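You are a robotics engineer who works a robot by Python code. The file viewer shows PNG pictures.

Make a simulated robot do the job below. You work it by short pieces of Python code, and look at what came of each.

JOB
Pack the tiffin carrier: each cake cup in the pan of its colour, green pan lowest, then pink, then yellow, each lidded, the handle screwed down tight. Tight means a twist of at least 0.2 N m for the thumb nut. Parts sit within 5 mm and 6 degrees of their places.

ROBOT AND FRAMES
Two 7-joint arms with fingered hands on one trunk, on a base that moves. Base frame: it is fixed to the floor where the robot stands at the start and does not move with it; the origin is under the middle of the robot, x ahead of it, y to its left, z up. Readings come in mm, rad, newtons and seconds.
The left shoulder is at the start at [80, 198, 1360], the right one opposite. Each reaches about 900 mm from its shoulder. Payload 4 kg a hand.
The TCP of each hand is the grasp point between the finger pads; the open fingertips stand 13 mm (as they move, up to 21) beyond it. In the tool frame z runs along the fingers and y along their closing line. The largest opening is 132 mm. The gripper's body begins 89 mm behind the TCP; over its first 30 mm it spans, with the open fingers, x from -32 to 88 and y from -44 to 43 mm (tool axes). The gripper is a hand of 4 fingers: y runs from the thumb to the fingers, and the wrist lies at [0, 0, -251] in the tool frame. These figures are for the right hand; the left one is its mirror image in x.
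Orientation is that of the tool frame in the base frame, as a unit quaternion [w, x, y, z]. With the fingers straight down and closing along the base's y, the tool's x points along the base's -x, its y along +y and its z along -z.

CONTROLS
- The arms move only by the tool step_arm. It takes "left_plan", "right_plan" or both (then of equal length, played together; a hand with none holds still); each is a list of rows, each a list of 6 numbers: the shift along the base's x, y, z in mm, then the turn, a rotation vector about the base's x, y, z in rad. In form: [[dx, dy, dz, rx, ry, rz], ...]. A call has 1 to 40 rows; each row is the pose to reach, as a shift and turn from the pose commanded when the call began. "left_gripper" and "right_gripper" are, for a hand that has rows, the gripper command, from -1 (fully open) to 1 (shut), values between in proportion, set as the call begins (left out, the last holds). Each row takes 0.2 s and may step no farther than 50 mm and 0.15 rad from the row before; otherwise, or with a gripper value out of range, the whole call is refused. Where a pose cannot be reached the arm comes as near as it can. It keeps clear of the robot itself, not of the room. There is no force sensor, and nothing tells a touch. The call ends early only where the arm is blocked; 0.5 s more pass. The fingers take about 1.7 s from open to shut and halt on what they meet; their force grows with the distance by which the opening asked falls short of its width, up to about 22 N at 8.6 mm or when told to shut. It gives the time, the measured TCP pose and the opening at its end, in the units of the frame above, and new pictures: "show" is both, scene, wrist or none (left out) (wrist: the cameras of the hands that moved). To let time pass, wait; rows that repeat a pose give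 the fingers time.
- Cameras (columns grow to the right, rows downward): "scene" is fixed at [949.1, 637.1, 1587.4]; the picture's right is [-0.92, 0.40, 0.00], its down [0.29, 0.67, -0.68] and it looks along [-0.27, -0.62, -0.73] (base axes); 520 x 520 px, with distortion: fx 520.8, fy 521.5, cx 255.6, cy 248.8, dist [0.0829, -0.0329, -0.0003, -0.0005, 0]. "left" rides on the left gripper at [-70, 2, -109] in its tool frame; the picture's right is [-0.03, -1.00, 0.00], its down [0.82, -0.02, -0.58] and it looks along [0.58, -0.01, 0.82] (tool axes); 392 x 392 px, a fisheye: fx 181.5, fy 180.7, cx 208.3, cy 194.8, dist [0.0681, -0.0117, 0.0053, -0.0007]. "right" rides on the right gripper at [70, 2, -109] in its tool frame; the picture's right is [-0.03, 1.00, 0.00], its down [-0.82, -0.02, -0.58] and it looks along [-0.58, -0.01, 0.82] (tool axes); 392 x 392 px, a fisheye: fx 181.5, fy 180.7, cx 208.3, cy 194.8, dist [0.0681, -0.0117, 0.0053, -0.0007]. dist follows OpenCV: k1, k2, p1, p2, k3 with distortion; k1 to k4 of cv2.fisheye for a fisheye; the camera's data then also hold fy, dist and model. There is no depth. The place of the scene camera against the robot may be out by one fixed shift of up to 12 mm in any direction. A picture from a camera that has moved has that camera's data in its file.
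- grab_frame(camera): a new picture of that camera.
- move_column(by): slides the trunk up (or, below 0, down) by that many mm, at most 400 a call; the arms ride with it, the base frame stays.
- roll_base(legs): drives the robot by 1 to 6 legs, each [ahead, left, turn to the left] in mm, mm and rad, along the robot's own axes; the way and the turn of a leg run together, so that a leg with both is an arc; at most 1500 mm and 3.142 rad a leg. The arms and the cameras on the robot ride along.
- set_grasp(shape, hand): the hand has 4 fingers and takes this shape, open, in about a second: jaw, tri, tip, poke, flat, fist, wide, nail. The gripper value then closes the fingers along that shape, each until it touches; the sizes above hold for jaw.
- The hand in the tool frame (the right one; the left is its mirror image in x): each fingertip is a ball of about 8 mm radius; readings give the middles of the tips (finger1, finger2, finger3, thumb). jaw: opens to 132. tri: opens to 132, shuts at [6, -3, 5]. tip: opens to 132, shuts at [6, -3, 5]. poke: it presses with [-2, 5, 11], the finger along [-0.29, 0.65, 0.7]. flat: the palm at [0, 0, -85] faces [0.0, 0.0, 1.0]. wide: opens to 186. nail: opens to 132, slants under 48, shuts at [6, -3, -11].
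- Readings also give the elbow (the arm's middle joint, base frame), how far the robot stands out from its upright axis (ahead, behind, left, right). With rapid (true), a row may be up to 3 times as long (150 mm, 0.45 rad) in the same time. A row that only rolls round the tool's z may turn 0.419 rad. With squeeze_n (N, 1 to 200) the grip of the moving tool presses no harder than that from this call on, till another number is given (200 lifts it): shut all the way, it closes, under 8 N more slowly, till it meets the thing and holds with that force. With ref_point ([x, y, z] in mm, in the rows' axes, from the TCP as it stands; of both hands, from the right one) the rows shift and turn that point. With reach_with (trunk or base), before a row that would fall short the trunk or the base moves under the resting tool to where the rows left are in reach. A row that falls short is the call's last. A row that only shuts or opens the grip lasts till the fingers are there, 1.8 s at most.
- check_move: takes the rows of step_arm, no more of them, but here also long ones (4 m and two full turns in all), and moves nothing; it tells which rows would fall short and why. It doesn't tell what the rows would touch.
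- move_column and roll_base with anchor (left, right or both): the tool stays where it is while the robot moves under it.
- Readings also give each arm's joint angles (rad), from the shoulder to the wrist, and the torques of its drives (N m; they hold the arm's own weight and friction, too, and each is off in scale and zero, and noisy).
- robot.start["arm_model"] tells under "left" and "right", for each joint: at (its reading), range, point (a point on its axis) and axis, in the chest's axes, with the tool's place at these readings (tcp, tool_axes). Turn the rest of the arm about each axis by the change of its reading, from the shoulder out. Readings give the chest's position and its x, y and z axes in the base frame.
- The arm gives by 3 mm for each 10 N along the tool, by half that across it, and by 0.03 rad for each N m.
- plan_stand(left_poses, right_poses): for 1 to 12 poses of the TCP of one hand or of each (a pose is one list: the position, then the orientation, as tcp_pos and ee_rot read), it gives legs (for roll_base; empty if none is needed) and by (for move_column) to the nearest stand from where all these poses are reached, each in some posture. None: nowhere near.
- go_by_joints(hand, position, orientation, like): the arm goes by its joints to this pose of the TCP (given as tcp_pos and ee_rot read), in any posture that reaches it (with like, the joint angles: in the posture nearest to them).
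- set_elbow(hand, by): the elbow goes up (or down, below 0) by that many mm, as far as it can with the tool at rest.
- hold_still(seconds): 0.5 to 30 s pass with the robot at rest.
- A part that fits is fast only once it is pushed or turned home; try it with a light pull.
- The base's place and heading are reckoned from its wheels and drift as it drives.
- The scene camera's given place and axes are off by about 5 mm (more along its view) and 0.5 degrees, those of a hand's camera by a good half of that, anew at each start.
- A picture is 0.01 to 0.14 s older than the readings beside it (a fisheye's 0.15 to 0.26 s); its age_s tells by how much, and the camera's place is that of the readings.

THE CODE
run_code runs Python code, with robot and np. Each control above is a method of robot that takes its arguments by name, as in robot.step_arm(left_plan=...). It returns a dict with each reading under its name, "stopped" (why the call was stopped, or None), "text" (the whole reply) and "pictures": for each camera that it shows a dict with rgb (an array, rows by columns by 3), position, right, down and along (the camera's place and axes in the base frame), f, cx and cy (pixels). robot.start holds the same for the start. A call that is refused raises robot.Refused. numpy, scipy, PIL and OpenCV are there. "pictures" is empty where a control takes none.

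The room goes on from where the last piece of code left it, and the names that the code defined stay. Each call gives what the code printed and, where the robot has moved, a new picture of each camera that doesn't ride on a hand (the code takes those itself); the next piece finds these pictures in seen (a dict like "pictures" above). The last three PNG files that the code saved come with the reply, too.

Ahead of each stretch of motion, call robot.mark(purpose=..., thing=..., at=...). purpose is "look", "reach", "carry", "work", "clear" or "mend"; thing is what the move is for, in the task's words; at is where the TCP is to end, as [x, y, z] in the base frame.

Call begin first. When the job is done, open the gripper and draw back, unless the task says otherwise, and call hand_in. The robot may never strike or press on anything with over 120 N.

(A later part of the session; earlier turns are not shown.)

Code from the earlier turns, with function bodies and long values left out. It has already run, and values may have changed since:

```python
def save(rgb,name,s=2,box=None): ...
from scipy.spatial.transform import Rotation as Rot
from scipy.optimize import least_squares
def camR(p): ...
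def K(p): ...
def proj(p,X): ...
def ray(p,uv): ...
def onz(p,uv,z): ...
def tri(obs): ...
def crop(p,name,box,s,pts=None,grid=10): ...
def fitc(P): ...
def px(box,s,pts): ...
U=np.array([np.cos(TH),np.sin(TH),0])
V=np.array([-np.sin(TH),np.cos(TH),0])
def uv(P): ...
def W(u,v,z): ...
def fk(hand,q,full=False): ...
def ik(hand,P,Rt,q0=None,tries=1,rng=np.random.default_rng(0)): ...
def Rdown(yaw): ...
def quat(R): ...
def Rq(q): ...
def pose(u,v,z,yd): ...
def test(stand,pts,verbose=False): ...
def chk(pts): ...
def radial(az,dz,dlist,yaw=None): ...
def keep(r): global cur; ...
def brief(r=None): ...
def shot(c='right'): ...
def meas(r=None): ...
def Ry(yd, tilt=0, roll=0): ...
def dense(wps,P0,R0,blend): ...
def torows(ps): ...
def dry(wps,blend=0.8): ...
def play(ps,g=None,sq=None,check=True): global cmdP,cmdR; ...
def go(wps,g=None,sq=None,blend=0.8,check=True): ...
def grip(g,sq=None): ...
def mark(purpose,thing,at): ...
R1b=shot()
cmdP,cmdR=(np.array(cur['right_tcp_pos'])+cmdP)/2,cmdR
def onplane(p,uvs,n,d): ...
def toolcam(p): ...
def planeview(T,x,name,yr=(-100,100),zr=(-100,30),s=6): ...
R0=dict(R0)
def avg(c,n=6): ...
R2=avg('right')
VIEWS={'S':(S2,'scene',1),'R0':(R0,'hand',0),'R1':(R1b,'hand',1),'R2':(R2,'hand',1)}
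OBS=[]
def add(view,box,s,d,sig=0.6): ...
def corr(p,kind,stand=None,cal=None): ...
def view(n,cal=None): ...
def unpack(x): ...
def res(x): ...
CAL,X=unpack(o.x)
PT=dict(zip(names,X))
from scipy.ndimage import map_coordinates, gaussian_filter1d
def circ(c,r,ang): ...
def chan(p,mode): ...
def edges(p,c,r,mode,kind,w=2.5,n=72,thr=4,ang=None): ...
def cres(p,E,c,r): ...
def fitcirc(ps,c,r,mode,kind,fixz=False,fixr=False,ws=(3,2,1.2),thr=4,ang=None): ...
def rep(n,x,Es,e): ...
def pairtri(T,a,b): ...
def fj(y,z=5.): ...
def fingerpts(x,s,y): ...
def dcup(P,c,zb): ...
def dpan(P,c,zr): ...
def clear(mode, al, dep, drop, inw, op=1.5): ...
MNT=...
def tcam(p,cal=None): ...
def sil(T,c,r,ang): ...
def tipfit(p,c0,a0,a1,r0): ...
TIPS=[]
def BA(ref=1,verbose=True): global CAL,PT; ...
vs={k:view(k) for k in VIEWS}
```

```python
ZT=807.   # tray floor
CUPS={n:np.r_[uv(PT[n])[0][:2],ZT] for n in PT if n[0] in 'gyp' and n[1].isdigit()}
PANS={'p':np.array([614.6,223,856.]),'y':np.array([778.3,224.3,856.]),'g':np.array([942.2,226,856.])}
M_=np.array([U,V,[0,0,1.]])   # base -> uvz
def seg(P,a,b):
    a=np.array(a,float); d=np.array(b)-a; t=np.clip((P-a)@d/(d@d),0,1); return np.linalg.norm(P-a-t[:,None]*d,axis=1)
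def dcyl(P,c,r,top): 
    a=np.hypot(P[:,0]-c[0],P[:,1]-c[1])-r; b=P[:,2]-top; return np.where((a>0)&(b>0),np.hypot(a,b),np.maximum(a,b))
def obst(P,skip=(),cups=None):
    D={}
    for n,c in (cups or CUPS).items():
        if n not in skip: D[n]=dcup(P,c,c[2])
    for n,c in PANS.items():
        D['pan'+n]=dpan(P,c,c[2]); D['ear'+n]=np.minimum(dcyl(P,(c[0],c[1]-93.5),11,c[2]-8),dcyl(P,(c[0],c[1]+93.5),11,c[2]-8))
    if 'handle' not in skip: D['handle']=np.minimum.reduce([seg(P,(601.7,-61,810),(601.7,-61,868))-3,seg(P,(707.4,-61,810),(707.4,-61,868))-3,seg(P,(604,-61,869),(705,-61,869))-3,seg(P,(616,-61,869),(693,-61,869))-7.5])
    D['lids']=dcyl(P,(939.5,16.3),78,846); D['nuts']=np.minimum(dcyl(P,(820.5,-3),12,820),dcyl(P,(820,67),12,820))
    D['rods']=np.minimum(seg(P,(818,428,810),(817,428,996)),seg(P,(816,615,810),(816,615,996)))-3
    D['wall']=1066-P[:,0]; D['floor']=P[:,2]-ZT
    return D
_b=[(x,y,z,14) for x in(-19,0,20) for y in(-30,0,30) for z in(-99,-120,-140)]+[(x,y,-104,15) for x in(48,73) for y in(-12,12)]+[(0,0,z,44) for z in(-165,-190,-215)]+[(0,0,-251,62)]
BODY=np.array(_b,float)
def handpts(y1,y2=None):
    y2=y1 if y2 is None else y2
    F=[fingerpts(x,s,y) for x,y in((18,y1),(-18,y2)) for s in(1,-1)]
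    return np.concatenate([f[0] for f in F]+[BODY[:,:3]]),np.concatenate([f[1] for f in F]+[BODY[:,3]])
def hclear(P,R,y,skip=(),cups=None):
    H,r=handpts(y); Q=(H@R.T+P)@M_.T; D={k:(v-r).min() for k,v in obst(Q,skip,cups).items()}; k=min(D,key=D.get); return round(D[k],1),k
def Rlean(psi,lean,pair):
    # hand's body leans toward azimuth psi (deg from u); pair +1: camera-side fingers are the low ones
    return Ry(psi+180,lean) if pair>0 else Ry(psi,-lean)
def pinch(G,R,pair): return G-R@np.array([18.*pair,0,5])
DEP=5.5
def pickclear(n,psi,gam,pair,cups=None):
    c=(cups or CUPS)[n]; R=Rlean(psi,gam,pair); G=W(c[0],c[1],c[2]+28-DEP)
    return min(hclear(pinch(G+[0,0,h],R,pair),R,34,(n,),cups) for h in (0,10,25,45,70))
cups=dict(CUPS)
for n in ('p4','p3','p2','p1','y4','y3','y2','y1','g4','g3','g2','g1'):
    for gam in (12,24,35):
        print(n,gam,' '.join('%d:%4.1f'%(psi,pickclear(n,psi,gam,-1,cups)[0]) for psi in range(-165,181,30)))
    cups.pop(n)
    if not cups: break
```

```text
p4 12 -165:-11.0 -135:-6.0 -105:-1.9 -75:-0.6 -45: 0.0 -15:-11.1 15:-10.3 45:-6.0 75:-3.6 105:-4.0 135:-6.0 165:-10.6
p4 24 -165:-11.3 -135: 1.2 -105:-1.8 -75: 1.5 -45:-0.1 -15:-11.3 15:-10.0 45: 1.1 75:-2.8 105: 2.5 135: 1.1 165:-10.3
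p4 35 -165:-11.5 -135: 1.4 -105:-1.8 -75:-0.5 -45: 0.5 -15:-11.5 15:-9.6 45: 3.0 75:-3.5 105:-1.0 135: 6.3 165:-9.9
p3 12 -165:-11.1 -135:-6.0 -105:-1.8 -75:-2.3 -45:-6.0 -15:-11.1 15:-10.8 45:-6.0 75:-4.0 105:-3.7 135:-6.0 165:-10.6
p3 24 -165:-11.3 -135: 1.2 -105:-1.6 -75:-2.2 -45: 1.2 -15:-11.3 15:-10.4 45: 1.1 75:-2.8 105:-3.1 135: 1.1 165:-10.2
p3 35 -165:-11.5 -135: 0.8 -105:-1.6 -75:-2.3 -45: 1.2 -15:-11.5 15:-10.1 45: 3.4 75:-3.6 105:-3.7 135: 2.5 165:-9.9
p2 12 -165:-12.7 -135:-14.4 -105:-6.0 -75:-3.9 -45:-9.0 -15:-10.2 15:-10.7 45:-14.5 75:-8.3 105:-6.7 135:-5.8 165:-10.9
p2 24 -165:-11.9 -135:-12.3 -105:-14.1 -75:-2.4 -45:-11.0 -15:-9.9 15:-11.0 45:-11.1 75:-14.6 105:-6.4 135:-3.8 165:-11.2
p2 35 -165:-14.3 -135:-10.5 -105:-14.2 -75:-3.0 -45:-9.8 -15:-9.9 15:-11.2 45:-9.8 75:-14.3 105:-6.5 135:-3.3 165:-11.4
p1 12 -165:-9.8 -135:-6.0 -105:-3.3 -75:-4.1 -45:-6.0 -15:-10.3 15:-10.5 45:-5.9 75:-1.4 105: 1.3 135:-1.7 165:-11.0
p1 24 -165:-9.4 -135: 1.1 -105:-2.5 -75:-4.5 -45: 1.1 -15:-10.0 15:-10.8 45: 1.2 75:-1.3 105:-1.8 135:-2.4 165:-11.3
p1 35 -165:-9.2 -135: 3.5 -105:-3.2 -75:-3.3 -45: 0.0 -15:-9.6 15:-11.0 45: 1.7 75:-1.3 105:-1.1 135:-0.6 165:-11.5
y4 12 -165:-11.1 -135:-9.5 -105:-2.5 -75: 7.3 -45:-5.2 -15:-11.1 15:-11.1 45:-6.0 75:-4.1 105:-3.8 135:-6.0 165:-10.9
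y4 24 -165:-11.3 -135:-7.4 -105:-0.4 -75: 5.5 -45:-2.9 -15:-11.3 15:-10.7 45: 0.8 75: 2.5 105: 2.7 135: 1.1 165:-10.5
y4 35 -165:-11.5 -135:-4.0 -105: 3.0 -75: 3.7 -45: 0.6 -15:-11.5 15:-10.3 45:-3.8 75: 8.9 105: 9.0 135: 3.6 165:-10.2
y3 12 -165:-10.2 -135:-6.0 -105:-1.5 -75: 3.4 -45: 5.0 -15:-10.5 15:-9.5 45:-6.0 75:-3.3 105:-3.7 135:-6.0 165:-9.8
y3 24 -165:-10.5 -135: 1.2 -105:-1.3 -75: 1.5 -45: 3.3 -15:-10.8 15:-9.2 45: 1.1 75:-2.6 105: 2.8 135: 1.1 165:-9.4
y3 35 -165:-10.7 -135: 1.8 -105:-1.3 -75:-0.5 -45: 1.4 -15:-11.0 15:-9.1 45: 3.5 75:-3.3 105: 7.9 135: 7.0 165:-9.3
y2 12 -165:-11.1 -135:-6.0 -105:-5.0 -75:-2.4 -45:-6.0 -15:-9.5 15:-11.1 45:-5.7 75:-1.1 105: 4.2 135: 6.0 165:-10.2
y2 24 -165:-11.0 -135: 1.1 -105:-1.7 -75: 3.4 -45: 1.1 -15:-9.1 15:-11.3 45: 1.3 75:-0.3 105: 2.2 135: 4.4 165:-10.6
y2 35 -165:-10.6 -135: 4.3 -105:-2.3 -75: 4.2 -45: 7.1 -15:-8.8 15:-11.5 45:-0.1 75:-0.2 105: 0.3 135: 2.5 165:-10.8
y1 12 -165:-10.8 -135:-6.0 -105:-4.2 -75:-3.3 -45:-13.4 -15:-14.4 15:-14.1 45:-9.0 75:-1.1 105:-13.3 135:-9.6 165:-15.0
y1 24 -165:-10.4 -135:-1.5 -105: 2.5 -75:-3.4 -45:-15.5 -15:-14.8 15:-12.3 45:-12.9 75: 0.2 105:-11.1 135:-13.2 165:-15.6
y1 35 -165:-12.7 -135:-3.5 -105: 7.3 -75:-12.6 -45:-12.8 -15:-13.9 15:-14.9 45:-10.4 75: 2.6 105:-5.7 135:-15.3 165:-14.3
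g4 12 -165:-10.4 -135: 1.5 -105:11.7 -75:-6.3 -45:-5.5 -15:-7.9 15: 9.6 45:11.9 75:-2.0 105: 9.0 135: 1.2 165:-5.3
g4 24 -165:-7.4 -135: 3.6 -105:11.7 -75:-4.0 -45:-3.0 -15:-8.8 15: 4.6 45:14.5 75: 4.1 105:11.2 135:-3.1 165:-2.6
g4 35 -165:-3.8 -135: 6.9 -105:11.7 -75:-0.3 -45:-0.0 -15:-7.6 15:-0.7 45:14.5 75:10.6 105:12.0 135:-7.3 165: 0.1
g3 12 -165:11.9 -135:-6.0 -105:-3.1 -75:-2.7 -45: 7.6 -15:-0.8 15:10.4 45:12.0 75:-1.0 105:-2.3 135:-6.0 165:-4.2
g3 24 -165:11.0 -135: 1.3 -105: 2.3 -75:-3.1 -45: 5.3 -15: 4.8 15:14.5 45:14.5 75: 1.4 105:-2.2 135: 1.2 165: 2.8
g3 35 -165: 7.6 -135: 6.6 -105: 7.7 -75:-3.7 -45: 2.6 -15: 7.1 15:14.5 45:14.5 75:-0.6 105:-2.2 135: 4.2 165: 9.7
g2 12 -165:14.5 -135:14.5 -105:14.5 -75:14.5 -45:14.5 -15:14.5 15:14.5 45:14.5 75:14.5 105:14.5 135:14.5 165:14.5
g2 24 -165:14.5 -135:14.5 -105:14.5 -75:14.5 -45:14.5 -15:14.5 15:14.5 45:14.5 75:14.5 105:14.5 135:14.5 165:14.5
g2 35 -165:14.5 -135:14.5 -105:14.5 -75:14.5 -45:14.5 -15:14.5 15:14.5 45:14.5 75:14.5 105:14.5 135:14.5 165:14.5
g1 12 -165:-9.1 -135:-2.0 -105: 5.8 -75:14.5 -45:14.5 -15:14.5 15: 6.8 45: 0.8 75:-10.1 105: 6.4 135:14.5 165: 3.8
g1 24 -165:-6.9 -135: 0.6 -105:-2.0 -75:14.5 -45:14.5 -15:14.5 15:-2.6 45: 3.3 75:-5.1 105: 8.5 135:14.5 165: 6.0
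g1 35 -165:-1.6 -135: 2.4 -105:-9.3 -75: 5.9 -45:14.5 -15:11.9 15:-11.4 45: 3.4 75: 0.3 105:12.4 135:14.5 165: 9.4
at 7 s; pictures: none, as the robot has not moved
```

```python
def pickclear(n,psi,gam,pair,cups=None,back=0,y=33.5):
    c=(cups or CUPS)[n]; R=Rlean(psi,gam,pair); G=W(c[0],c[1],c[2]+28-DEP); d=W(np.cos(np.radians(psi)),np.sin(np.radians(psi)),0)*np.tan(np.radians(back))+[0,0,1]
    return min(hclear(pinch(G+d*h,R,pair),R,y,(n,),cups) for h in (0,6,14,25,45,70))
for keepc in (('p2','g1','g2','g3','g4'),('p2','g1','g2','g4'),('p2','g4')):
    cs={k:CUPS[k] for k in keepc}
    for gam in (0,8,16,24,30,35):
        b=sorted([(max(pickclear('p2',psi,gam,-1,cs,bk) for bk in (0,gam)),psi) for psi in range(-180,180,5)],reverse=True)[:3]; print(keepc,gam,b)
def placeclear(gam,beta,drop=0,inw=0,y=32):
    al=gam-beta; b=np.radians(beta); a=np.radians(al)
    E=np.array([43-inw-17.3,0,809+drop]); ex=np.array([np.cos(b),0,np.sin(b)]); ez=np.array([-np.sin(b),0,np.cos(b)]); G=E+17.3*ex+(28-DEP)*ez
    zt=np.array([-np.sin(a),0,-np.cos(a)]); xo=np.array([np.cos(a),0,-np.sin(a)]); R=np.c_[xo,[0,1,0],zt]; O=G-R@[18,0,5]
    H,r=handpts(y); P=H@R.T+O
    return round((dpan(P,(0,0),856)-r).min(),1),round((dcup(P,(0,43),809)-r).min(),1)
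for gam in (0,12,24,30,35,40): print(gam,[(be,placeclear(gam,be,1)) for be in (0,5,10,14,18,22,26)])
```

```text
('p2', 'g1', 'g2', 'g3', 'g4') 0 [((np.float64(1.3), 'handle'), 120), ((np.float64(0.7), 'g1'), -85), ((np.float64(0.1), 'handle'), 125)]
('p2', 'g1', 'g2', 'g3', 'g4') 8 [((np.float64(1.9), 'handle'), 120), ((np.float64(1.3), 'g1'), -85), ((np.float64(1.2), 'handle'), 125)]
('p2', 'g1', 'g2', 'g3', 'g4') 16 [((np.float64(1.8), 'g1'), -85), ((np.float64(0.8), 'g3'), -80), ((np.float64(0.6), 'handle'), 125)]
('p2', 'g1', 'g2', 'g3', 'g4') 24 [((np.float64(4.1), 'handle'), -80), ((np.float64(2.5), 'g3'), -75), ((np.float64(1.3), 'g3'), -70)]
('p2', 'g1', 'g2', 'g3', 'g4') 30 [((np.float64(2.9), 'handle'), -70), ((np.float64(2.5), 'handle'), -75), ((np.float64(0.3), 'handle'), -65)]
('p2', 'g1', 'g2', 'g3', 'g4') 35 [((np.float64(1.3), 'handle'), -70), ((np.float64(-0.3), 'handle'), -65), ((np.float64(-2.6), 'handle'), -30)]
('p2', 'g1', 'g2', 'g4') 0 [((np.float64(1.3), 'handle'), 120), ((np.float64(0.7), 'g1'), -85), ((np.float64(0.1), 'handle'), 125)]
('p2', 'g1', 'g2', 'g4') 8 [((np.float64(1.9), 'handle'), 120), ((np.float64(1.3), 'g1'), -85), ((np.float64(1.2), 'handle'), 125)]
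('p2', 'g1', 'g2', 'g4') 16 [((np.float64(2.8), 'g1'), -80), ((np.float64(1.8), 'g1'), -85), ((np.float64(0.6), 'handle'), 125)]
('p2', 'g1', 'g2', 'g4') 24 [((np.float64(4.1), 'handle'), -80), ((np.float64(3.2), 'g1'), -75), ((np.float64(1.8), 'g1'), -70)]
('p2', 'g1', 'g2', 'g4') 30 [((np.float64(2.9), 'handle'), -70), ((np.float64(2.5), 'handle'), -75), ((np.float64(0.3), 'handle'), -65)]
('p2', 'g1', 'g2', 'g4') 35 [((np.float64(1.3), 'handle'), -70), ((np.float64(-0.3), 'handle'), -65), ((np.float64(-2.6), 'handle'), -30)]
('p2', 'g4') 0 [((np.float64(14.5), 'floor'), -80), ((np.float64(14.5), 'floor'), -85), ((np.float64(14.5), 'floor'), -90)]
('p2', 'g4') 8 [((np.float64(14.5), 'floor'), -80), ((np.float64(14.2), 'handle'), -85), ((np.float64(12.6), 'handle'), -75)]
('p2', 'g4') 16 [((np.float64(11.6), 'handle'), -80), ((np.float64(9.7), 'handle'), -75), ((np.float64(7.5), 'handle'), -85)]
('p2', 'g4') 24 [((np.float64(7.0), 'handle'), -75), ((np.float64(4.1), 'handle'), -80), ((np.float64(4.0), 'handle'), -70)]
('p2', 'g4') 30 [((np.float64(2.9), 'handle'), -70), ((np.float64(2.5), 'handle'), -75), ((np.float64(0.3), 'handle'), -65)]
('p2', 'g4') 35 [((np.float64(1.3), 'handle'), -70), ((np.float64(-0.3), 'handle'), -65), ((np.float64(-2.6), 'handle'), -30)]
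0 [(0, (np.float64(-0.2), np.float64(-12.5))), (5, (np.float64(2.7), np.float64(-14.2))), (10, (np.float64(5.3), np.float64(-16.1))), (14, (np.float64(7.1), np.float64(-17.6))), (18, (np.float64(8.9), np.float64(-17.4))), (22, (np.float64(10.5), np.float64(-18.9))), (26, (np.float64(9.9), np.float64(-18.7)))]
12 [(0, (np.float64(-3.7), np.float64(-5.0))), (5, (np.float64(-0.6), np.float64(-6.7))), (10, (np.float64(2.5), np.float64(-8.6))), (14, (np.float64(4.7), np.float64(-10.2))), (18, (np.float64(6.7), np.float64(-12.0))), (22, (np.float64(8.5), np.float64(-13.9))), (26, (np.float64(10.2), np.float64(-15.9)))]
24 [(0, (np.float64(-7.2), np.float64(2.1))), (5, (np.float64(-4.2), np.float64(0.6))), (10, (np.float64(-0.9), np.float64(-1.1))), (14, (np.float64(1.7), np.float64(-2.7))), (18, (np.float64(4.1), np.float64(-4.5))), (22, (np.float64(6.2), np.float64(-6.4))), (26, (np.float64(8.1), np.float64(-8.4)))]
30 [(0, (np.float64(-8.9), np.float64(5.5))), (5, (np.float64(-6.0), np.float64(4.1))), (10, (np.float64(-2.8), np.float64(2.5))), (14, (np.float64(-0.1), np.float64(0.9))), (18, (np.float64(2.5), np.float64(-0.8))), (22, (np.float64(4.9), np.float64(-2.6))), (26, (np.float64(6.9), np.float64(-4.7)))]
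35 [(0, (np.float64(-9.7), np.float64(8.1))), (5, (np.float64(-7.4), np.float64(6.9))), (10, (np.float64(-4.3), np.float64(5.4))), (14, (np.float64(-1.6), np.float64(3.9))), (18, (np.float64(1.0), np.float64(2.3))), (22, (np.float64(3.6), np.float64(0.4))), (26, (np.float64(5.9), np.float64(-1.6)))]
40 [(0, (np.float64(-8.8), np.float64(10.6))), (5, (np.float64(-8.7), np.float64(9.6))), (10, (np.float64(-5.8), np.float64(8.2))), (14, (np.float64(-3.2), np.float64(6.8))), (18, (np.float64(-0.5), np.float64(5.2))), (22, (np.float64(2.1), np.float64(3.5))), (26, (np.float64(4.6), np.float64(1.5)))]
at 7 s; pictures: none, as the robot has not moved
```

```python
def gw(w): return 1-2*w/131.2
def truepose(p):
    C=camR(p); u_,s_,vt=np.linalg.svd(C); C=u_@vt; R=C.T@camR(MNT); return np.array(p['position'])-R@MNT['position'],R
def pickpose(n,psi,gam,pair,h=0,back=0):
    c=CUPS[n]; R=Rlean(psi,gam,pair); d=W(np.cos(np.radians(psi)),np.sin(np.radians(psi)),0)*np.tan(np.radians(back))+[0,0,1]
    return pinch(W(c[0],c[1],c[2]+28-DEP)+d*h,R,pair),R
print([pickclear('p4',psi,26,1) for psi in (115,125,135,145)])
P,R=pickpose('p4',130,26,1,40)
mark('reach','pink cake cup',pickpose('p4',130,26,1)[0])
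r=go([(P+[0,0,30],R),(P,R,30)],g=gw(51)); brief(); print(r['right_fingertips'])
R3=avg('right',4); S3=shot('scene'); print('true-cmd',truepose(R3)[0]-cmdP,Rot.from_matrix(truepose(R3)[1]@cmdR.T).as_rotvec()*1000)
def overlay(p,name,extra=None,s=2.8,box=(0,0,392,392)):
    a=np.linspace(0,2*np.pi,36,endpoint=False); pts=[]
    for n,c in CUPS.items(): pts.append(circ(W(c[0],c[1],c[2]+27.5),22,a))
    for n,c in PANS.items():
        pts.append(circ(W(*c),73.4,np.linspace(0,6.28,90)))
        for du in(-30.3,30.3):
            for dv in(-30.3,30.3): pts.append(circ(W(c[0]+du,c[1]+dv,c[2]-45.5),21,a))
    if extra is not None: pts.append(extra)
    crop(p,name,box,s,proj(p,np.concatenate(pts)),grid=20)
overlay(corr(R3,'hand'),'a.png'); crop(S3,'b.png',(200,100,400,300),4)
```

```text
[(np.float64(-0.6), 'earp'), (np.float64(0.6), 'earp'), (np.float64(2.3), 'y3'), (np.float64(0.3), 'y3')]
t 9.1 stop None uvz [568.1  75.1 882.1] yaw -49.9 zax [ 0.28 -0.34 -0.9 ] w 51.2 chest 1357.7 q [ 1.28 -0.48  0.49  1.91  2.41  1.8   1.39]
[[18.1, 33.5, 5.7], [-17.8, 33.5, 4.8], [-17.5, -32.7, 4.7], [18.4, -32.6, 5.1]]
right frame noise 6.14809142185791 [[523.0, 2.5, 948.8], [522.9, 2.6, 948.9]]
true-cmd [-4.39  1.7  -0.76] [4.82 1.01 1.68]
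at 9 s; pictures: scene, a.png, b.png
```

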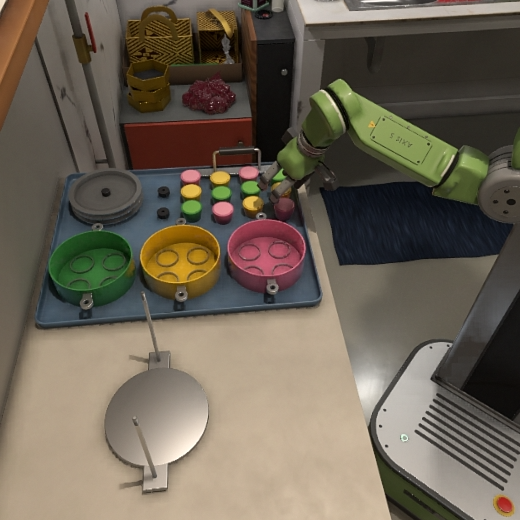

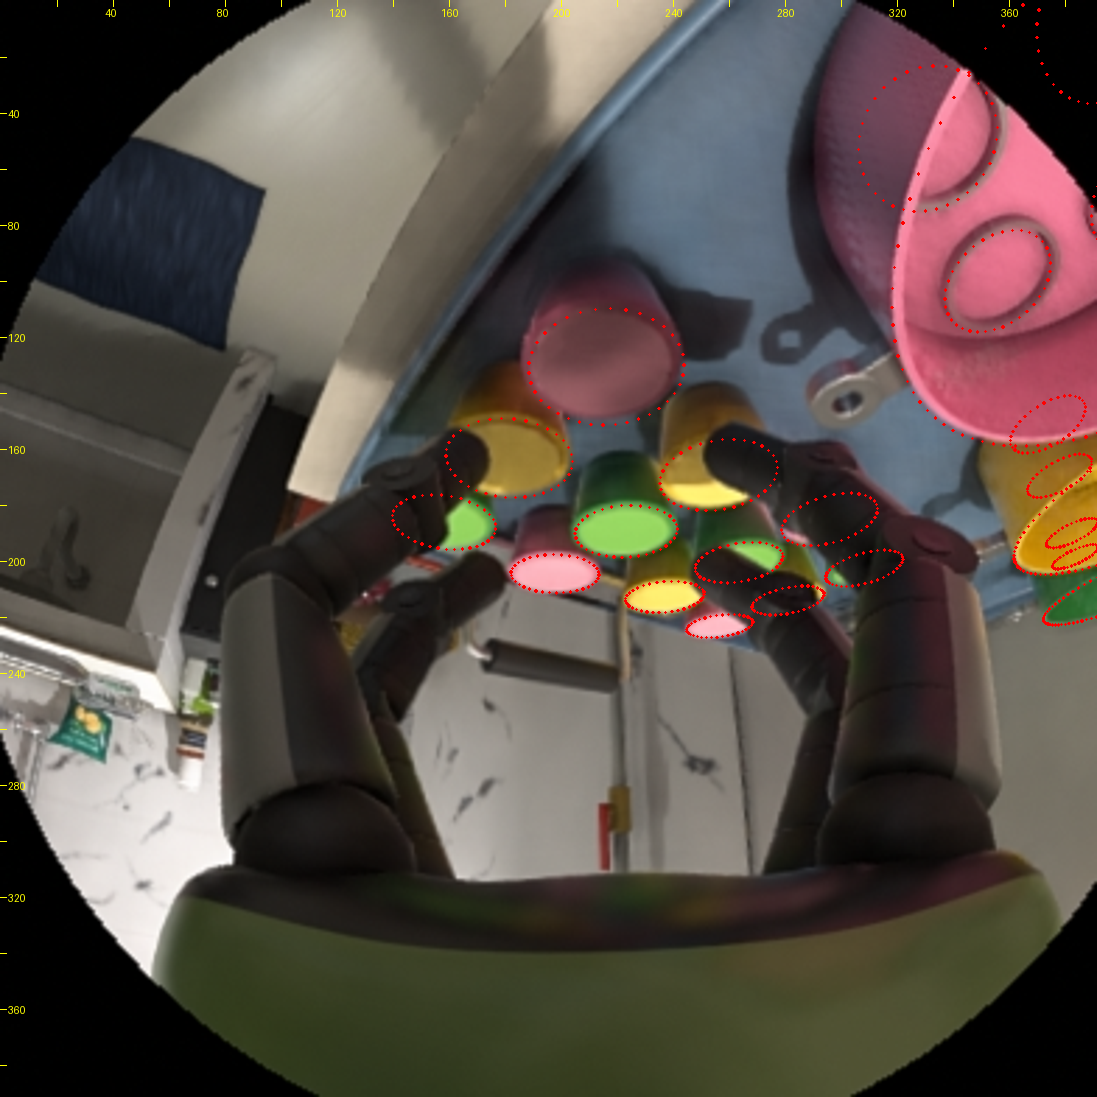

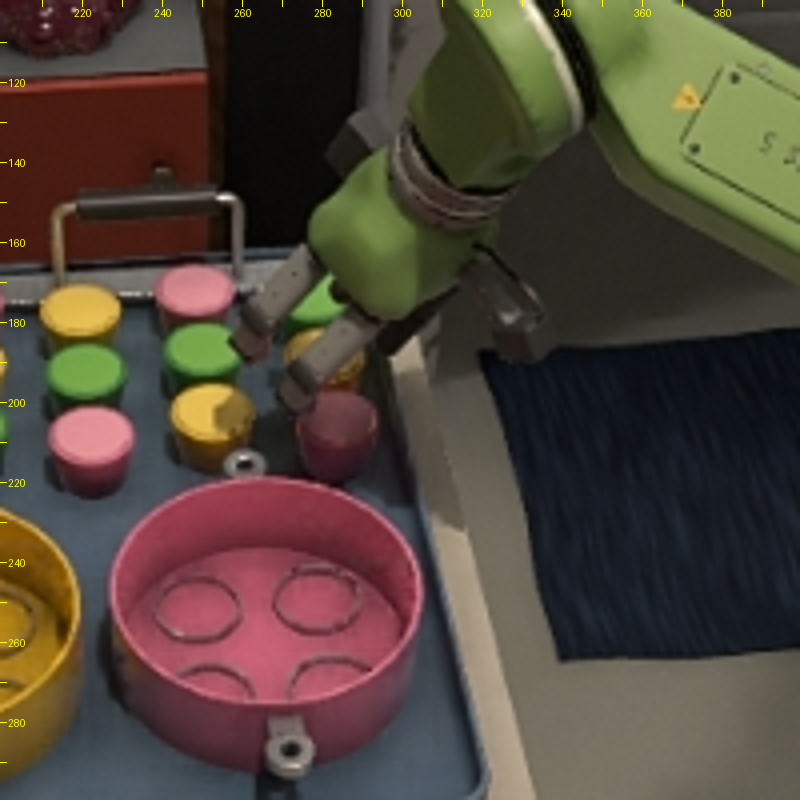

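```python
print('cmd',uv(cmdP),'meas',uv(meas()[0]))
for i in range(3):
    p=shot(); print(uv(truepose(p)[0]),p['age_s'])
R3=avg('right',4)
v3=corr(R3,'hand')
for n in ('p4','y3','y4','g3','p2','y1','p1','g1'):
    c=CUPS[n]; x,Es,e=fitcirc([v3],W(c[0],c[1],834.6),22 if n[0]!='g' else 21,'max','fall',fixz=True,ws=(3,2,1.2),thr=2); print(n,uv(x[:3]).round(1),x[3].round(1),len(Es[0]),round(e,2),'vs',c)
crop(R3,'a.png',(130,70,330,250),6)
```

```text
cmd [[571.37  75.61 881.88]] meas [[568.07  75.07 882.1 ]]
[[566.53  75.92 881.41]] 0.191
[[566.53  75.92 881.41]] 0.191
[[566.53  75.92 881.41]] 0.191
right frame noise 4.443364328539184 [[522.8, 2.6, 949.0], [522.8, 2.6, 949.0]]
p4 [[560.1  87.7 834.6]] 22.2 44 0.29 vs [562.38  86.32 807.  ]
y3 [[560.3  34.  834.6]] 22.8 49 0.11 vs [562.06  34.72 807.  ]
y4 [[626.5  75.2 834.6]] 23.0 32 0.09 vs [627.66  74.08 807.  ]
g3 [[627.   22.9 834.6]] 22.3 72 0.11 vs [627.84  23.05 807.  ]
p2 [[627.  -29.7 834.6]] 22.9 72 0.12 vs [627.6  -28.98 807.  ]
y1 [[694.  -17.3 834.6]] 23.0 62 0.15 vs [693.36 -16.03 807.  ]
p1 [[760.1 -28.4 834.6]] 23.1 56 0.12 vs [759.2  -28.01 807.  ]
g1 [[559.7 -20.8 834.6]] 24.8 26 0.23 vs [561.78 -17.83 807.  ]
at 9 s; pictures: a.png
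```

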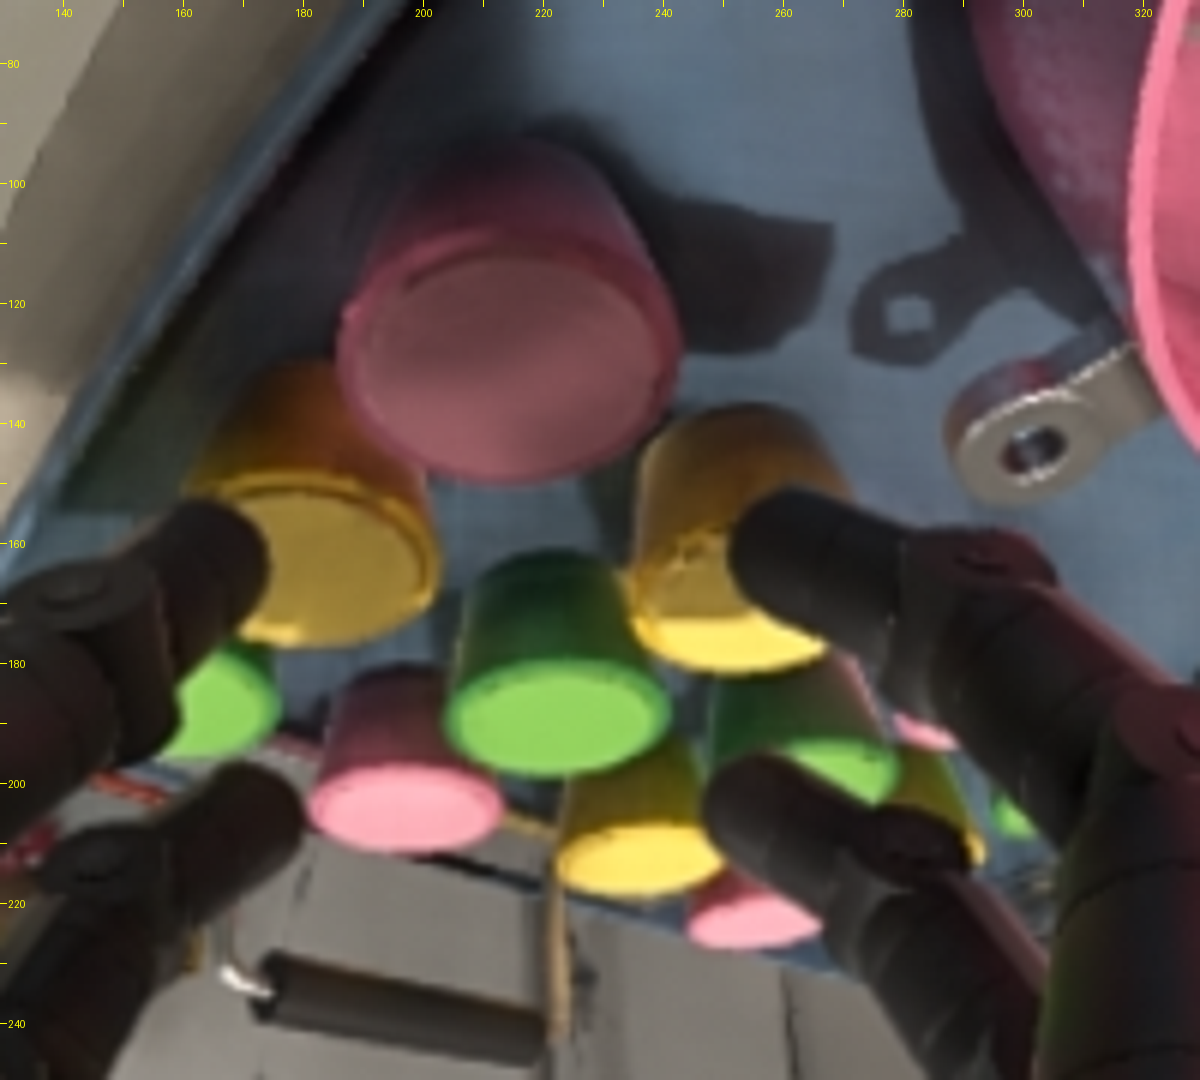

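```python
VIEWS['R3']=(R3,'hand',1)
for n in ('y3','y4','g3','p2','y1','p1'):
    c=CUPS[n]; x,Es,e=fitcirc([v3],W(c[0],c[1],834.6),22,'max','fall',fixz=True,ws=(3,2,1.2),thr=2); OBS.append(('R3',n,proj(v3,x[:3])[0],.6))
E=px((130,70),6,[(338,350),(365,283),(430,240),(510,228),(600,250),(660,295),(681,350),(655,420),(590,468),(510,483),(420,462),(360,410)])
c,rr,_=fitc(onz(v3,E,834.6)); print(uv(np.r_[c,834.6]),rr); OBS.append(('R3','p4',proj(v3,np.r_[c,834.6])[0],.6))
add('R3',(130,70),6,{'eP-':(1033,448)})
for n,c in (('P+-',W(645.5,193,810)),):
    x,Es,e=fitcirc([v3],c,21,'sat','valley',fixz=True,ws=(4,2,1.2)); print(uv(x[:3]),x[3],e); OBS.append(('R3',n,proj(v3,x[:3])[0],.6))
BA(); vs={k:view(k) for k in VIEWS}
for n,c,vv in (('p',W(614,223,856),('S','R1','R3')),('y',W(778,224.5,856),('S','R1','R2')),('g',W(942,226,856),('S','R1','R2'))):
    x,Es,e=fitcirc([vs[k] for k in vv],c,74,'lum','ridge'); rep('rim'+n,x,Es,e)
for n,vv in (('P--',('S','R1','R3')),('P+-',('S','R1','R3')),('P++',('R1','S')),('Y+-',('S','R1','R2')),('Y++',('R1','R2')),('G+-',('S','R2'))):
    rep(n,*fitcirc([vs[k] for k in vv],PT.get(n,W(644,253,810)),21,'sat','valley'))
```

```text
[[560.06  86.92 834.6 ]] 22.195142630347124
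[[646.32 194.76 810.  ]] 21.483099516704407 0.09822090649428601
{'hand': array([-3.55, -2.57,  2.94,  0.79,  3.39, -1.18]), 'scene': array([ 8.89,  7.84, -2.19, -2.16,  0.42,  4.51]), 1: array([0., 0., 0.]), 0: array([4.23, 9.17, 6.68])} rms 0.46 tips [[-0.6, 0.6], [-0.8, -0.5], [1.3, -0.5], [-0.7, 0.5], [0.2, 1.4], [-0.1, -0.7], [0.7, -0.9], [0.5, 0.2]] cam in tool [  70.19   -1.34 -104.81]
G+- [974.  195.5 810.8]; P+- [645.3 194.7 810.6]; P-- [583.5 191.1 806.6]; Y++ [807.9 255.3 810.7]; Y+- [809.5 194.2 809.4]; Y-- [748.7 194.  810. ]; eG+ [942.  319.3 845.7]; eG- [942.3 132.6 847.9]; eP+ [613.5 317.  845.4]; eP- [614.4 130.7 846.7]; eY+ [777.7 318.1 847.6]; eY- [778.5 130.5 847.7]; g1 [561.  -18.2 834.7]; g2 [692.1  35.4 835.5]; g3 [627.2  22.7 834.4]; g4 [757.6  75.7 835.5]; knob [939.2  16.1 841.7]; n1 [820.2  -3.2 819.3]; n2 [819.8  66.7 819.2]; p1 [758.9 -28.  835.4]; p2 [626.8 -29.4 834.9]; p3 [691.9  86.7 834.7]; p4 [561.1  85.9 833. ]; rb1 [818.7 427.6 812.4]; rb2 [817.1 615.1 812.1]; rt1 [817.  427.6 995.7]; rt2 [815.8 614.9 996.7]; y1 [692.8 -16.3 835.4]; y2 [759.5  23.9 835.3]; y3 [560.6  33.9 834.4]; y4 [627.3  74.5 833.9]; 
rimp [614.2 223.7 855.7] r 73.4 [56, 39, 25] 0.18
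rimy [779.  224.8 857.2] r 73.6 [69, 59, 68] 0.19
rimg [942.8 226.4 859.1] r 73.8 [72, 70, 69] 0.31
P-- [583.7 193.8 812.3] r 21.1 [5, 33, 20] 0.07
P+- [644.6 194.3 811.5] r 21.1 [68, 72, 62] 0.2
P++ [644.7 253.4 810.1] r 21.1 [57, 30] 0.1
Y+- [809.6 194.7 811.4] r 21.0 [72, 72, 72] 0.18
Y++ [809.  255.3 812.1] r 20.9 [62, 72] 0.1
G+- [973.1 196.8 812.1] r 20.8 [53, 60] 0.18
at 9 s; pictures: none, as the robot has not moved
```

```python
ZT=806.8
CUPS={n:np.r_[uv(PT[n])[0][:2],ZT] for n in PT if n[0] in 'gyp' and n[1].isdigit()}; CUPS['p4'][:2]=(560.3,86.7)
PANS={'p':np.array([614.2,223.8,856.]),'y':np.array([778.7,224.7,856.5]),'g':np.array([942.5,226.2,857.])}
def sync(p=None,rot=False):
    global cmdP,cmdR
    p=p or shot(); P,R=truepose(p); print('  off uvz',uv(P-cmdP)[0].round(1),'mrad',(Rot.from_matrix(R@cmdR.T).as_rotvec()*1000).round(0),'reading-cam',uv(meas()[0]-P)[0].round(1)); cmdP=P
    if rot: cmdR=R
sync(R3)
P,R=pickpose('p4',130,26,1)
go([(P,R,18)]); brief(); Q=avg('right',3); sync(Q)
overlay(corr(Q,'hand'),'a.png',box=(110,70,330,260),s=5)
```

```text
off uvz [-4.8  0.3 -0.5] mrad [4. 1. 2.] reading-cam [ 1.5 -0.9  0.7]
t 10.3 stop None uvz [571.2  76.4 855. ] yaw -50.4 zax [ 0.3  -0.33 -0.9 ] w 51.3 chest 1357.8 q [ 1.29 -0.46  0.42  1.86  2.48  1.68  1.46]
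right frame noise 1.77497607242281 [[525.2, 2.0, 922.1], [525.1, 1.9, 922.1]]
  off uvz [ 1.2  0.7 13.7] mrad [  5. -23.   2.] reading-cam [ 0.7 -0.3 -0.3]
at 10 s; pictures: scene, a.png
```

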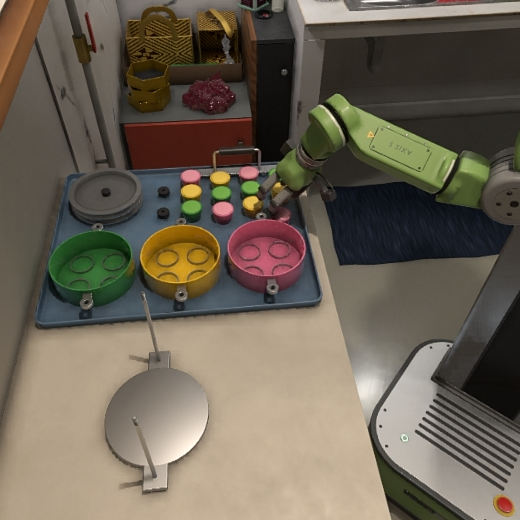

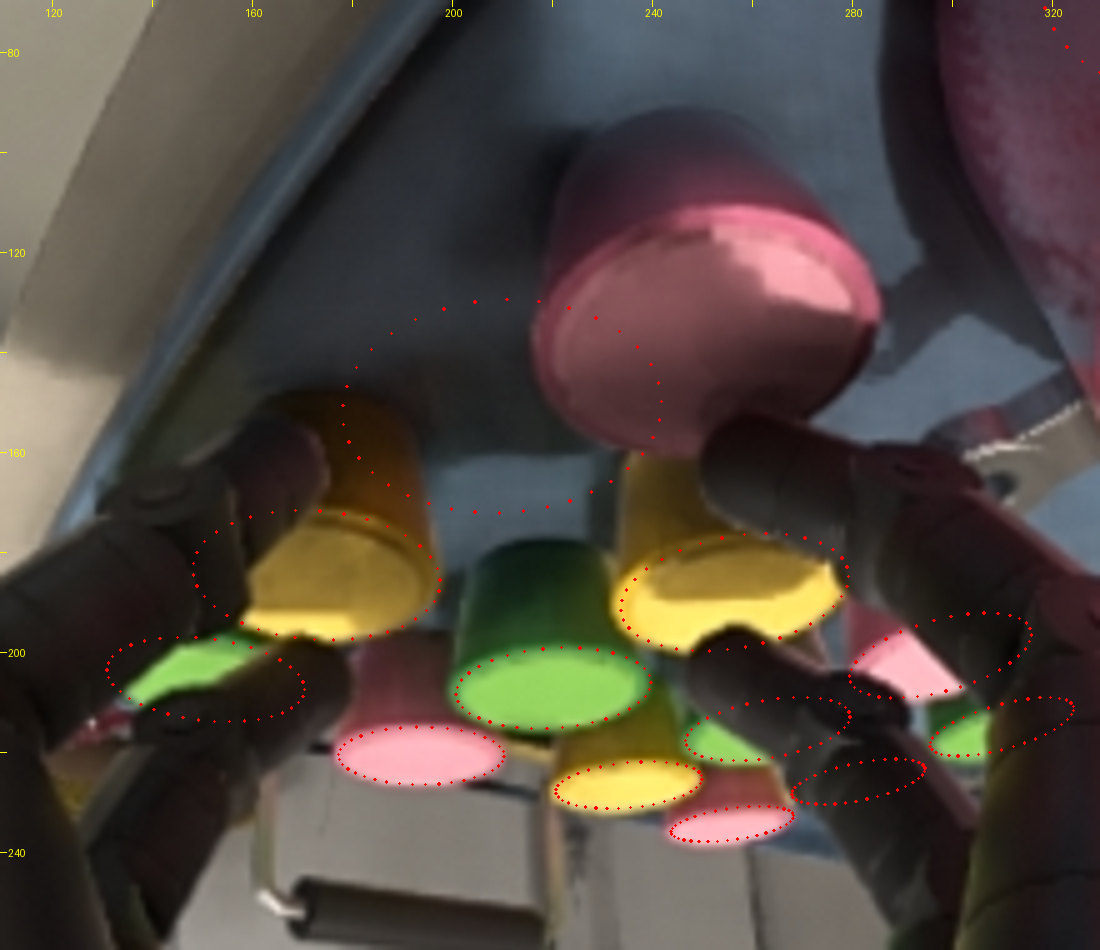

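```python
print(cur['text'])
S4=avg('scene',4); sc=corr(S4,'scene')
P_,R_=truepose(Q); tips=np.array(cur['right_fingertips'])@R_.T+P_; print(uv(tips))
crop(S4,'a.png',(230,130,350,250),8,proj(sc,tips)); save(Q['rgb'],'b.png',2.8)
E=px((110,70),5,[(535,330),(560,265),(630,222),(720,205),(810,222),(870,270),(878,320),(830,395),(690,455),(610,445),(555,400)])
vq=corr(Q,'hand')
for z in (830,834.6,840,845): c,rr,e=fitc(onz(vq,E,z)); print(z,uv(np.r_[c,z]),rr,e)
```

```text
time_s: 10.3
left_tcp_pos: [403.6, 625.3, 1009.7]
left_ee_rot: [0.0, -0.251, 0.968, -0.001]
left_gripper_width: 131.4
left_shape: jaw
left_fingertips: [[-17.8, 73.7, 5.7], [17.7, 74.2, 5.2], [17.6, -73.6, 4.7], [-18.4, -73.9, 4.6]]
left_joint angles: [-0.15, -0.984, 1.637, 1.396, 1.887, 2.817, -2.674]
left_joint torques: [0.84, 3.22, 10.94, 5.89, 0.05, 0.14, -0.02]
left_elbow: [136.6, 520.8, 1151.2]
right_tcp_pos: [567.4, -100.9, 855.0]
right_ee_rot: [0.196, 0.543, 0.808, -0.118]
right_gripper_width: 51.3
right_shape: tri
right_fingertips: [[17.1, 32.2, 2.8], [-17.8, 33.5, 4.8], [-17.5, -32.7, 4.7], [18.4, -32.6, 5.1]]
right_joint angles: [1.286, -0.457, 0.424, 1.862, 2.477, 1.676, 1.463]
right_joint torques: [0.43, -3.83, -1.26, -1.99, -0.21, 0.98, -0.66]
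right_elbow: [304.7, 211.6, 1041.7]
right joints allow a turn about the tool's z of: [1.396, -4.538]
trunk travel left (down, up): [-769.0, 71.0]
robot x, y, heading: [167.8, 315.0, 0.503]
stands out: [449.0, 275.0, 281.0, 591.0]
chest position: [170.0, 317.9, 1357.8]
chest axes: [[0.8736, 0.4867, 0.0002], [-0.4867, 0.8736, -0.0021], [-0.0012, 0.0018, 1.0]]
scene frame noise 1.0945990124883322 [[949.1, 637.2, 1587.4], [949.1, 637.2, 1587.4]]
[[586.18 108.32 846.01]
 [607.68  84.35 859.66]
 [556.89  41.92 858.1 ]
 [536.6   66.71 841.89]]
830 [[575.27 111.86 830.  ]] 23.507974185423762 0.5478495479305068
834.6 [[571.24 114.28 834.6 ]] 22.28349885151825 0.5193133477094825
840 [[566.51 117.12 840.  ]] 20.846071285603898 0.4858143300586858
845 [[562.13 119.76 845.  ]] 19.515119835707722 0.454796721122796
at 11 s; pictures: a.png, b.png
```

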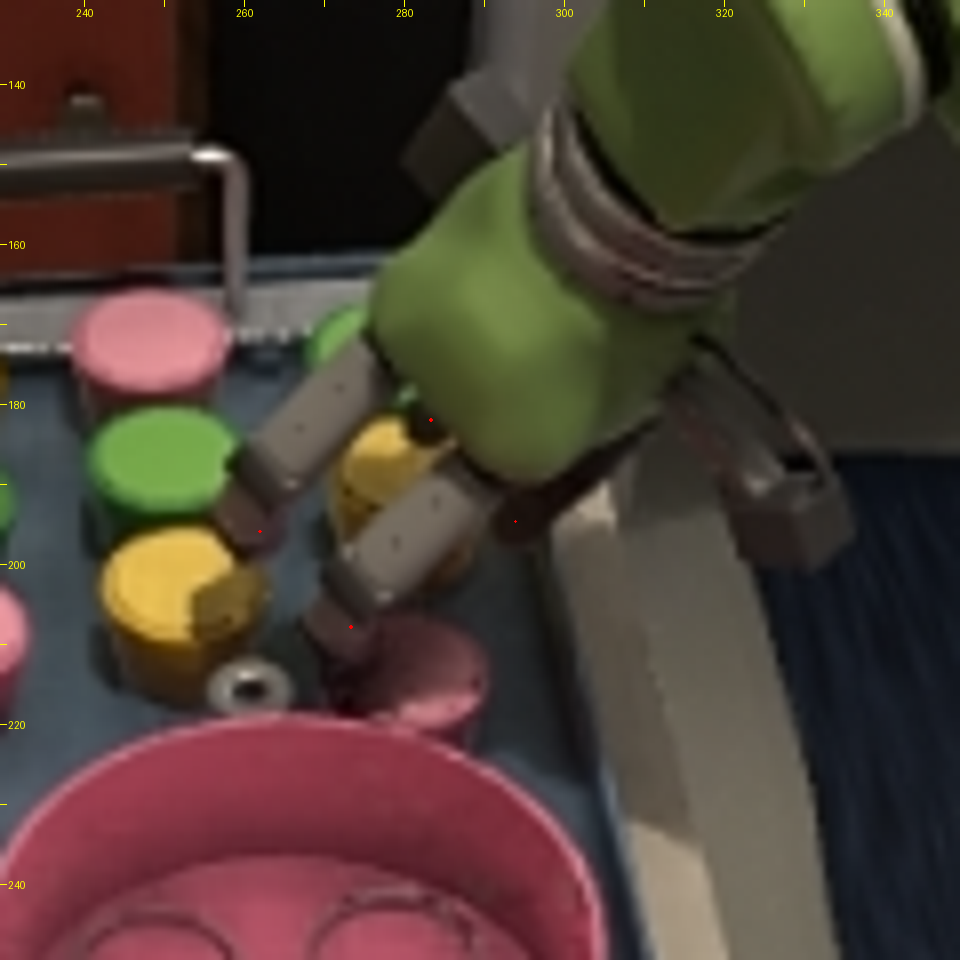

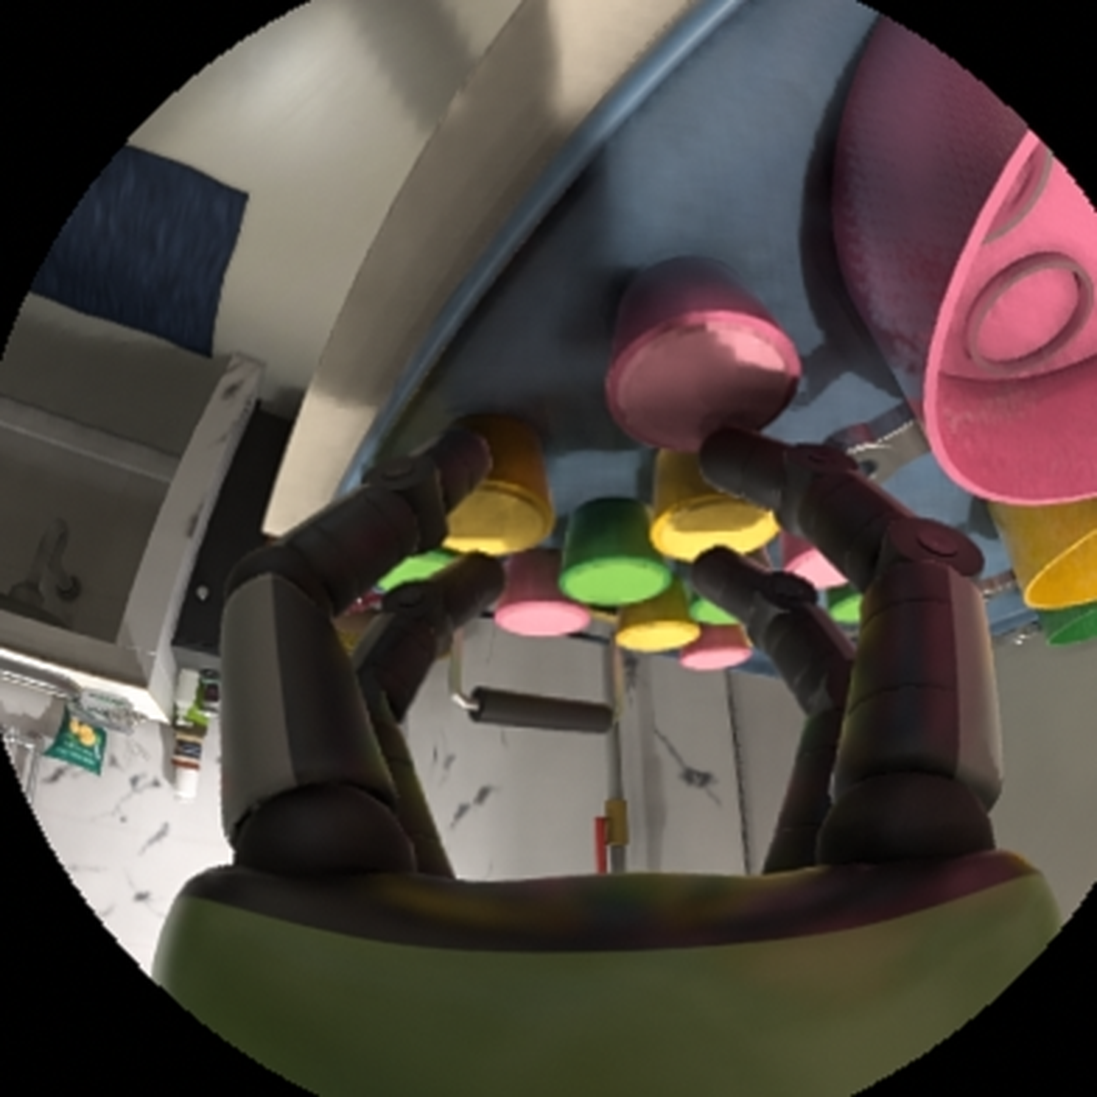

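```python
cmdP=P+W(4.8,-.3,.5)   # back to the unsynced chain of commands
print('R2 off',uv(truepose(R2)[0]-W(690,330,1060)))
CUPS['p4'][:2]=(571.2,114.3)
for gam in (20,26): print(gam,sorted([(pickclear('p4',psi,gam,1,None,0,36.5),psi) for psi in range(-180,180,10)],reverse=True)[:6])
print([(psi,pickclear('p4',psi,26,1,None,0,36.5)) for psi in range(100,190,10)])
```

```text
R2 off [[-1.76 -1.82  0.37]]
20 [((np.float64(2.2), 'y4'), 70), ((np.float64(1.3), 'panp'), 30), ((np.float64(-0.9), 'earp'), 80), ((np.float64(-1.1), 'y4'), 40), ((np.float64(-1.4), 'y4'), 60), ((np.float64(-2.5), 'y4'), 50)]
26 [((np.float64(2.6), 'y4'), 70), ((np.float64(-1.3), 'y4'), 60), ((np.float64(-1.8), 'y4'), 40), ((np.float64(-2.1), 'panp'), 30), ((np.float64(-2.6), 'earp'), 80), ((np.float64(-2.7), 'y4'), 50)]
[(100, (np.float64(-15.6), 'earp')), (110, (np.float64(-14.2), 'earp')), (120, (np.float64(-9.3), 'panp')), (130, (np.float64(-9.2), 'panp')), (140, (np.float64(-8.7), 'earp')), (150, (np.float64(-10.9), 'earp')), (160, (np.float64(-10.9), 'earp')), (170, (np.float64(-9.9), 'panp')), (180, (np.float64(-8.6), 'panp'))]
at 11 s; pictures: none, as the robot has not moved
```

```python
OFFS=[]
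def off(p=None,show=True):
    p=p or shot(); P,R=truepose(p); e=uv(P-cmdP)[0]; rv=Rot.from_matrix(R@cmdR.T).as_rotvec()*1000
    OFFS.append((uv(cmdP)[0],cmdR,e,rv,np.array(cur['right_joint angles']),uv(meas()[0]-cmdP)[0]))
    if show: print('  true-cmd uvz',e.round(1),'mrad',rv.round(0),'reading-cmd',uv(meas()[0]-cmdP)[0].round(1))
    return P-cmdP
mark('mend','pink cake cup',cmdP+[0,0,48])
go([(cmdP+[0,0,48],None,18)],g=gw(57)); brief(); Q=avg('right',4); off(Q); print(cur['right_fingertips'],cur['right_joint torques'])
overlay(corr(Q,'hand'),'a.png',box=(130,40,350,230),s=5)
```

```text
t 12.0 stop None uvz [573.   74.8 893.3] yaw -49.6 zax [ 0.28 -0.34 -0.9 ] w 56.9 chest 1357.2 q [ 1.27 -0.48  0.51  1.91  2.38  1.84  1.37]
right frame noise 5.767159694901851 [[528.7, -0.5, 958.4], [528.7, -0.5, 958.4]]
  true-cmd uvz [-0.7 -1.   1. ] mrad [-1.  3.  6.] reading-cmd [-1.1 -0.8  3.1]
[[18.0, 36.9, 4.7], [-17.7, 36.1, 6.1], [-17.8, -36.7, 5.4], [18.5, -36.1, 5.1]] [-0.52, 4.5, 11.4, 7.22, -0.16, -0.4, -0.12]
at 12 s; pictures: scene, a.png
```

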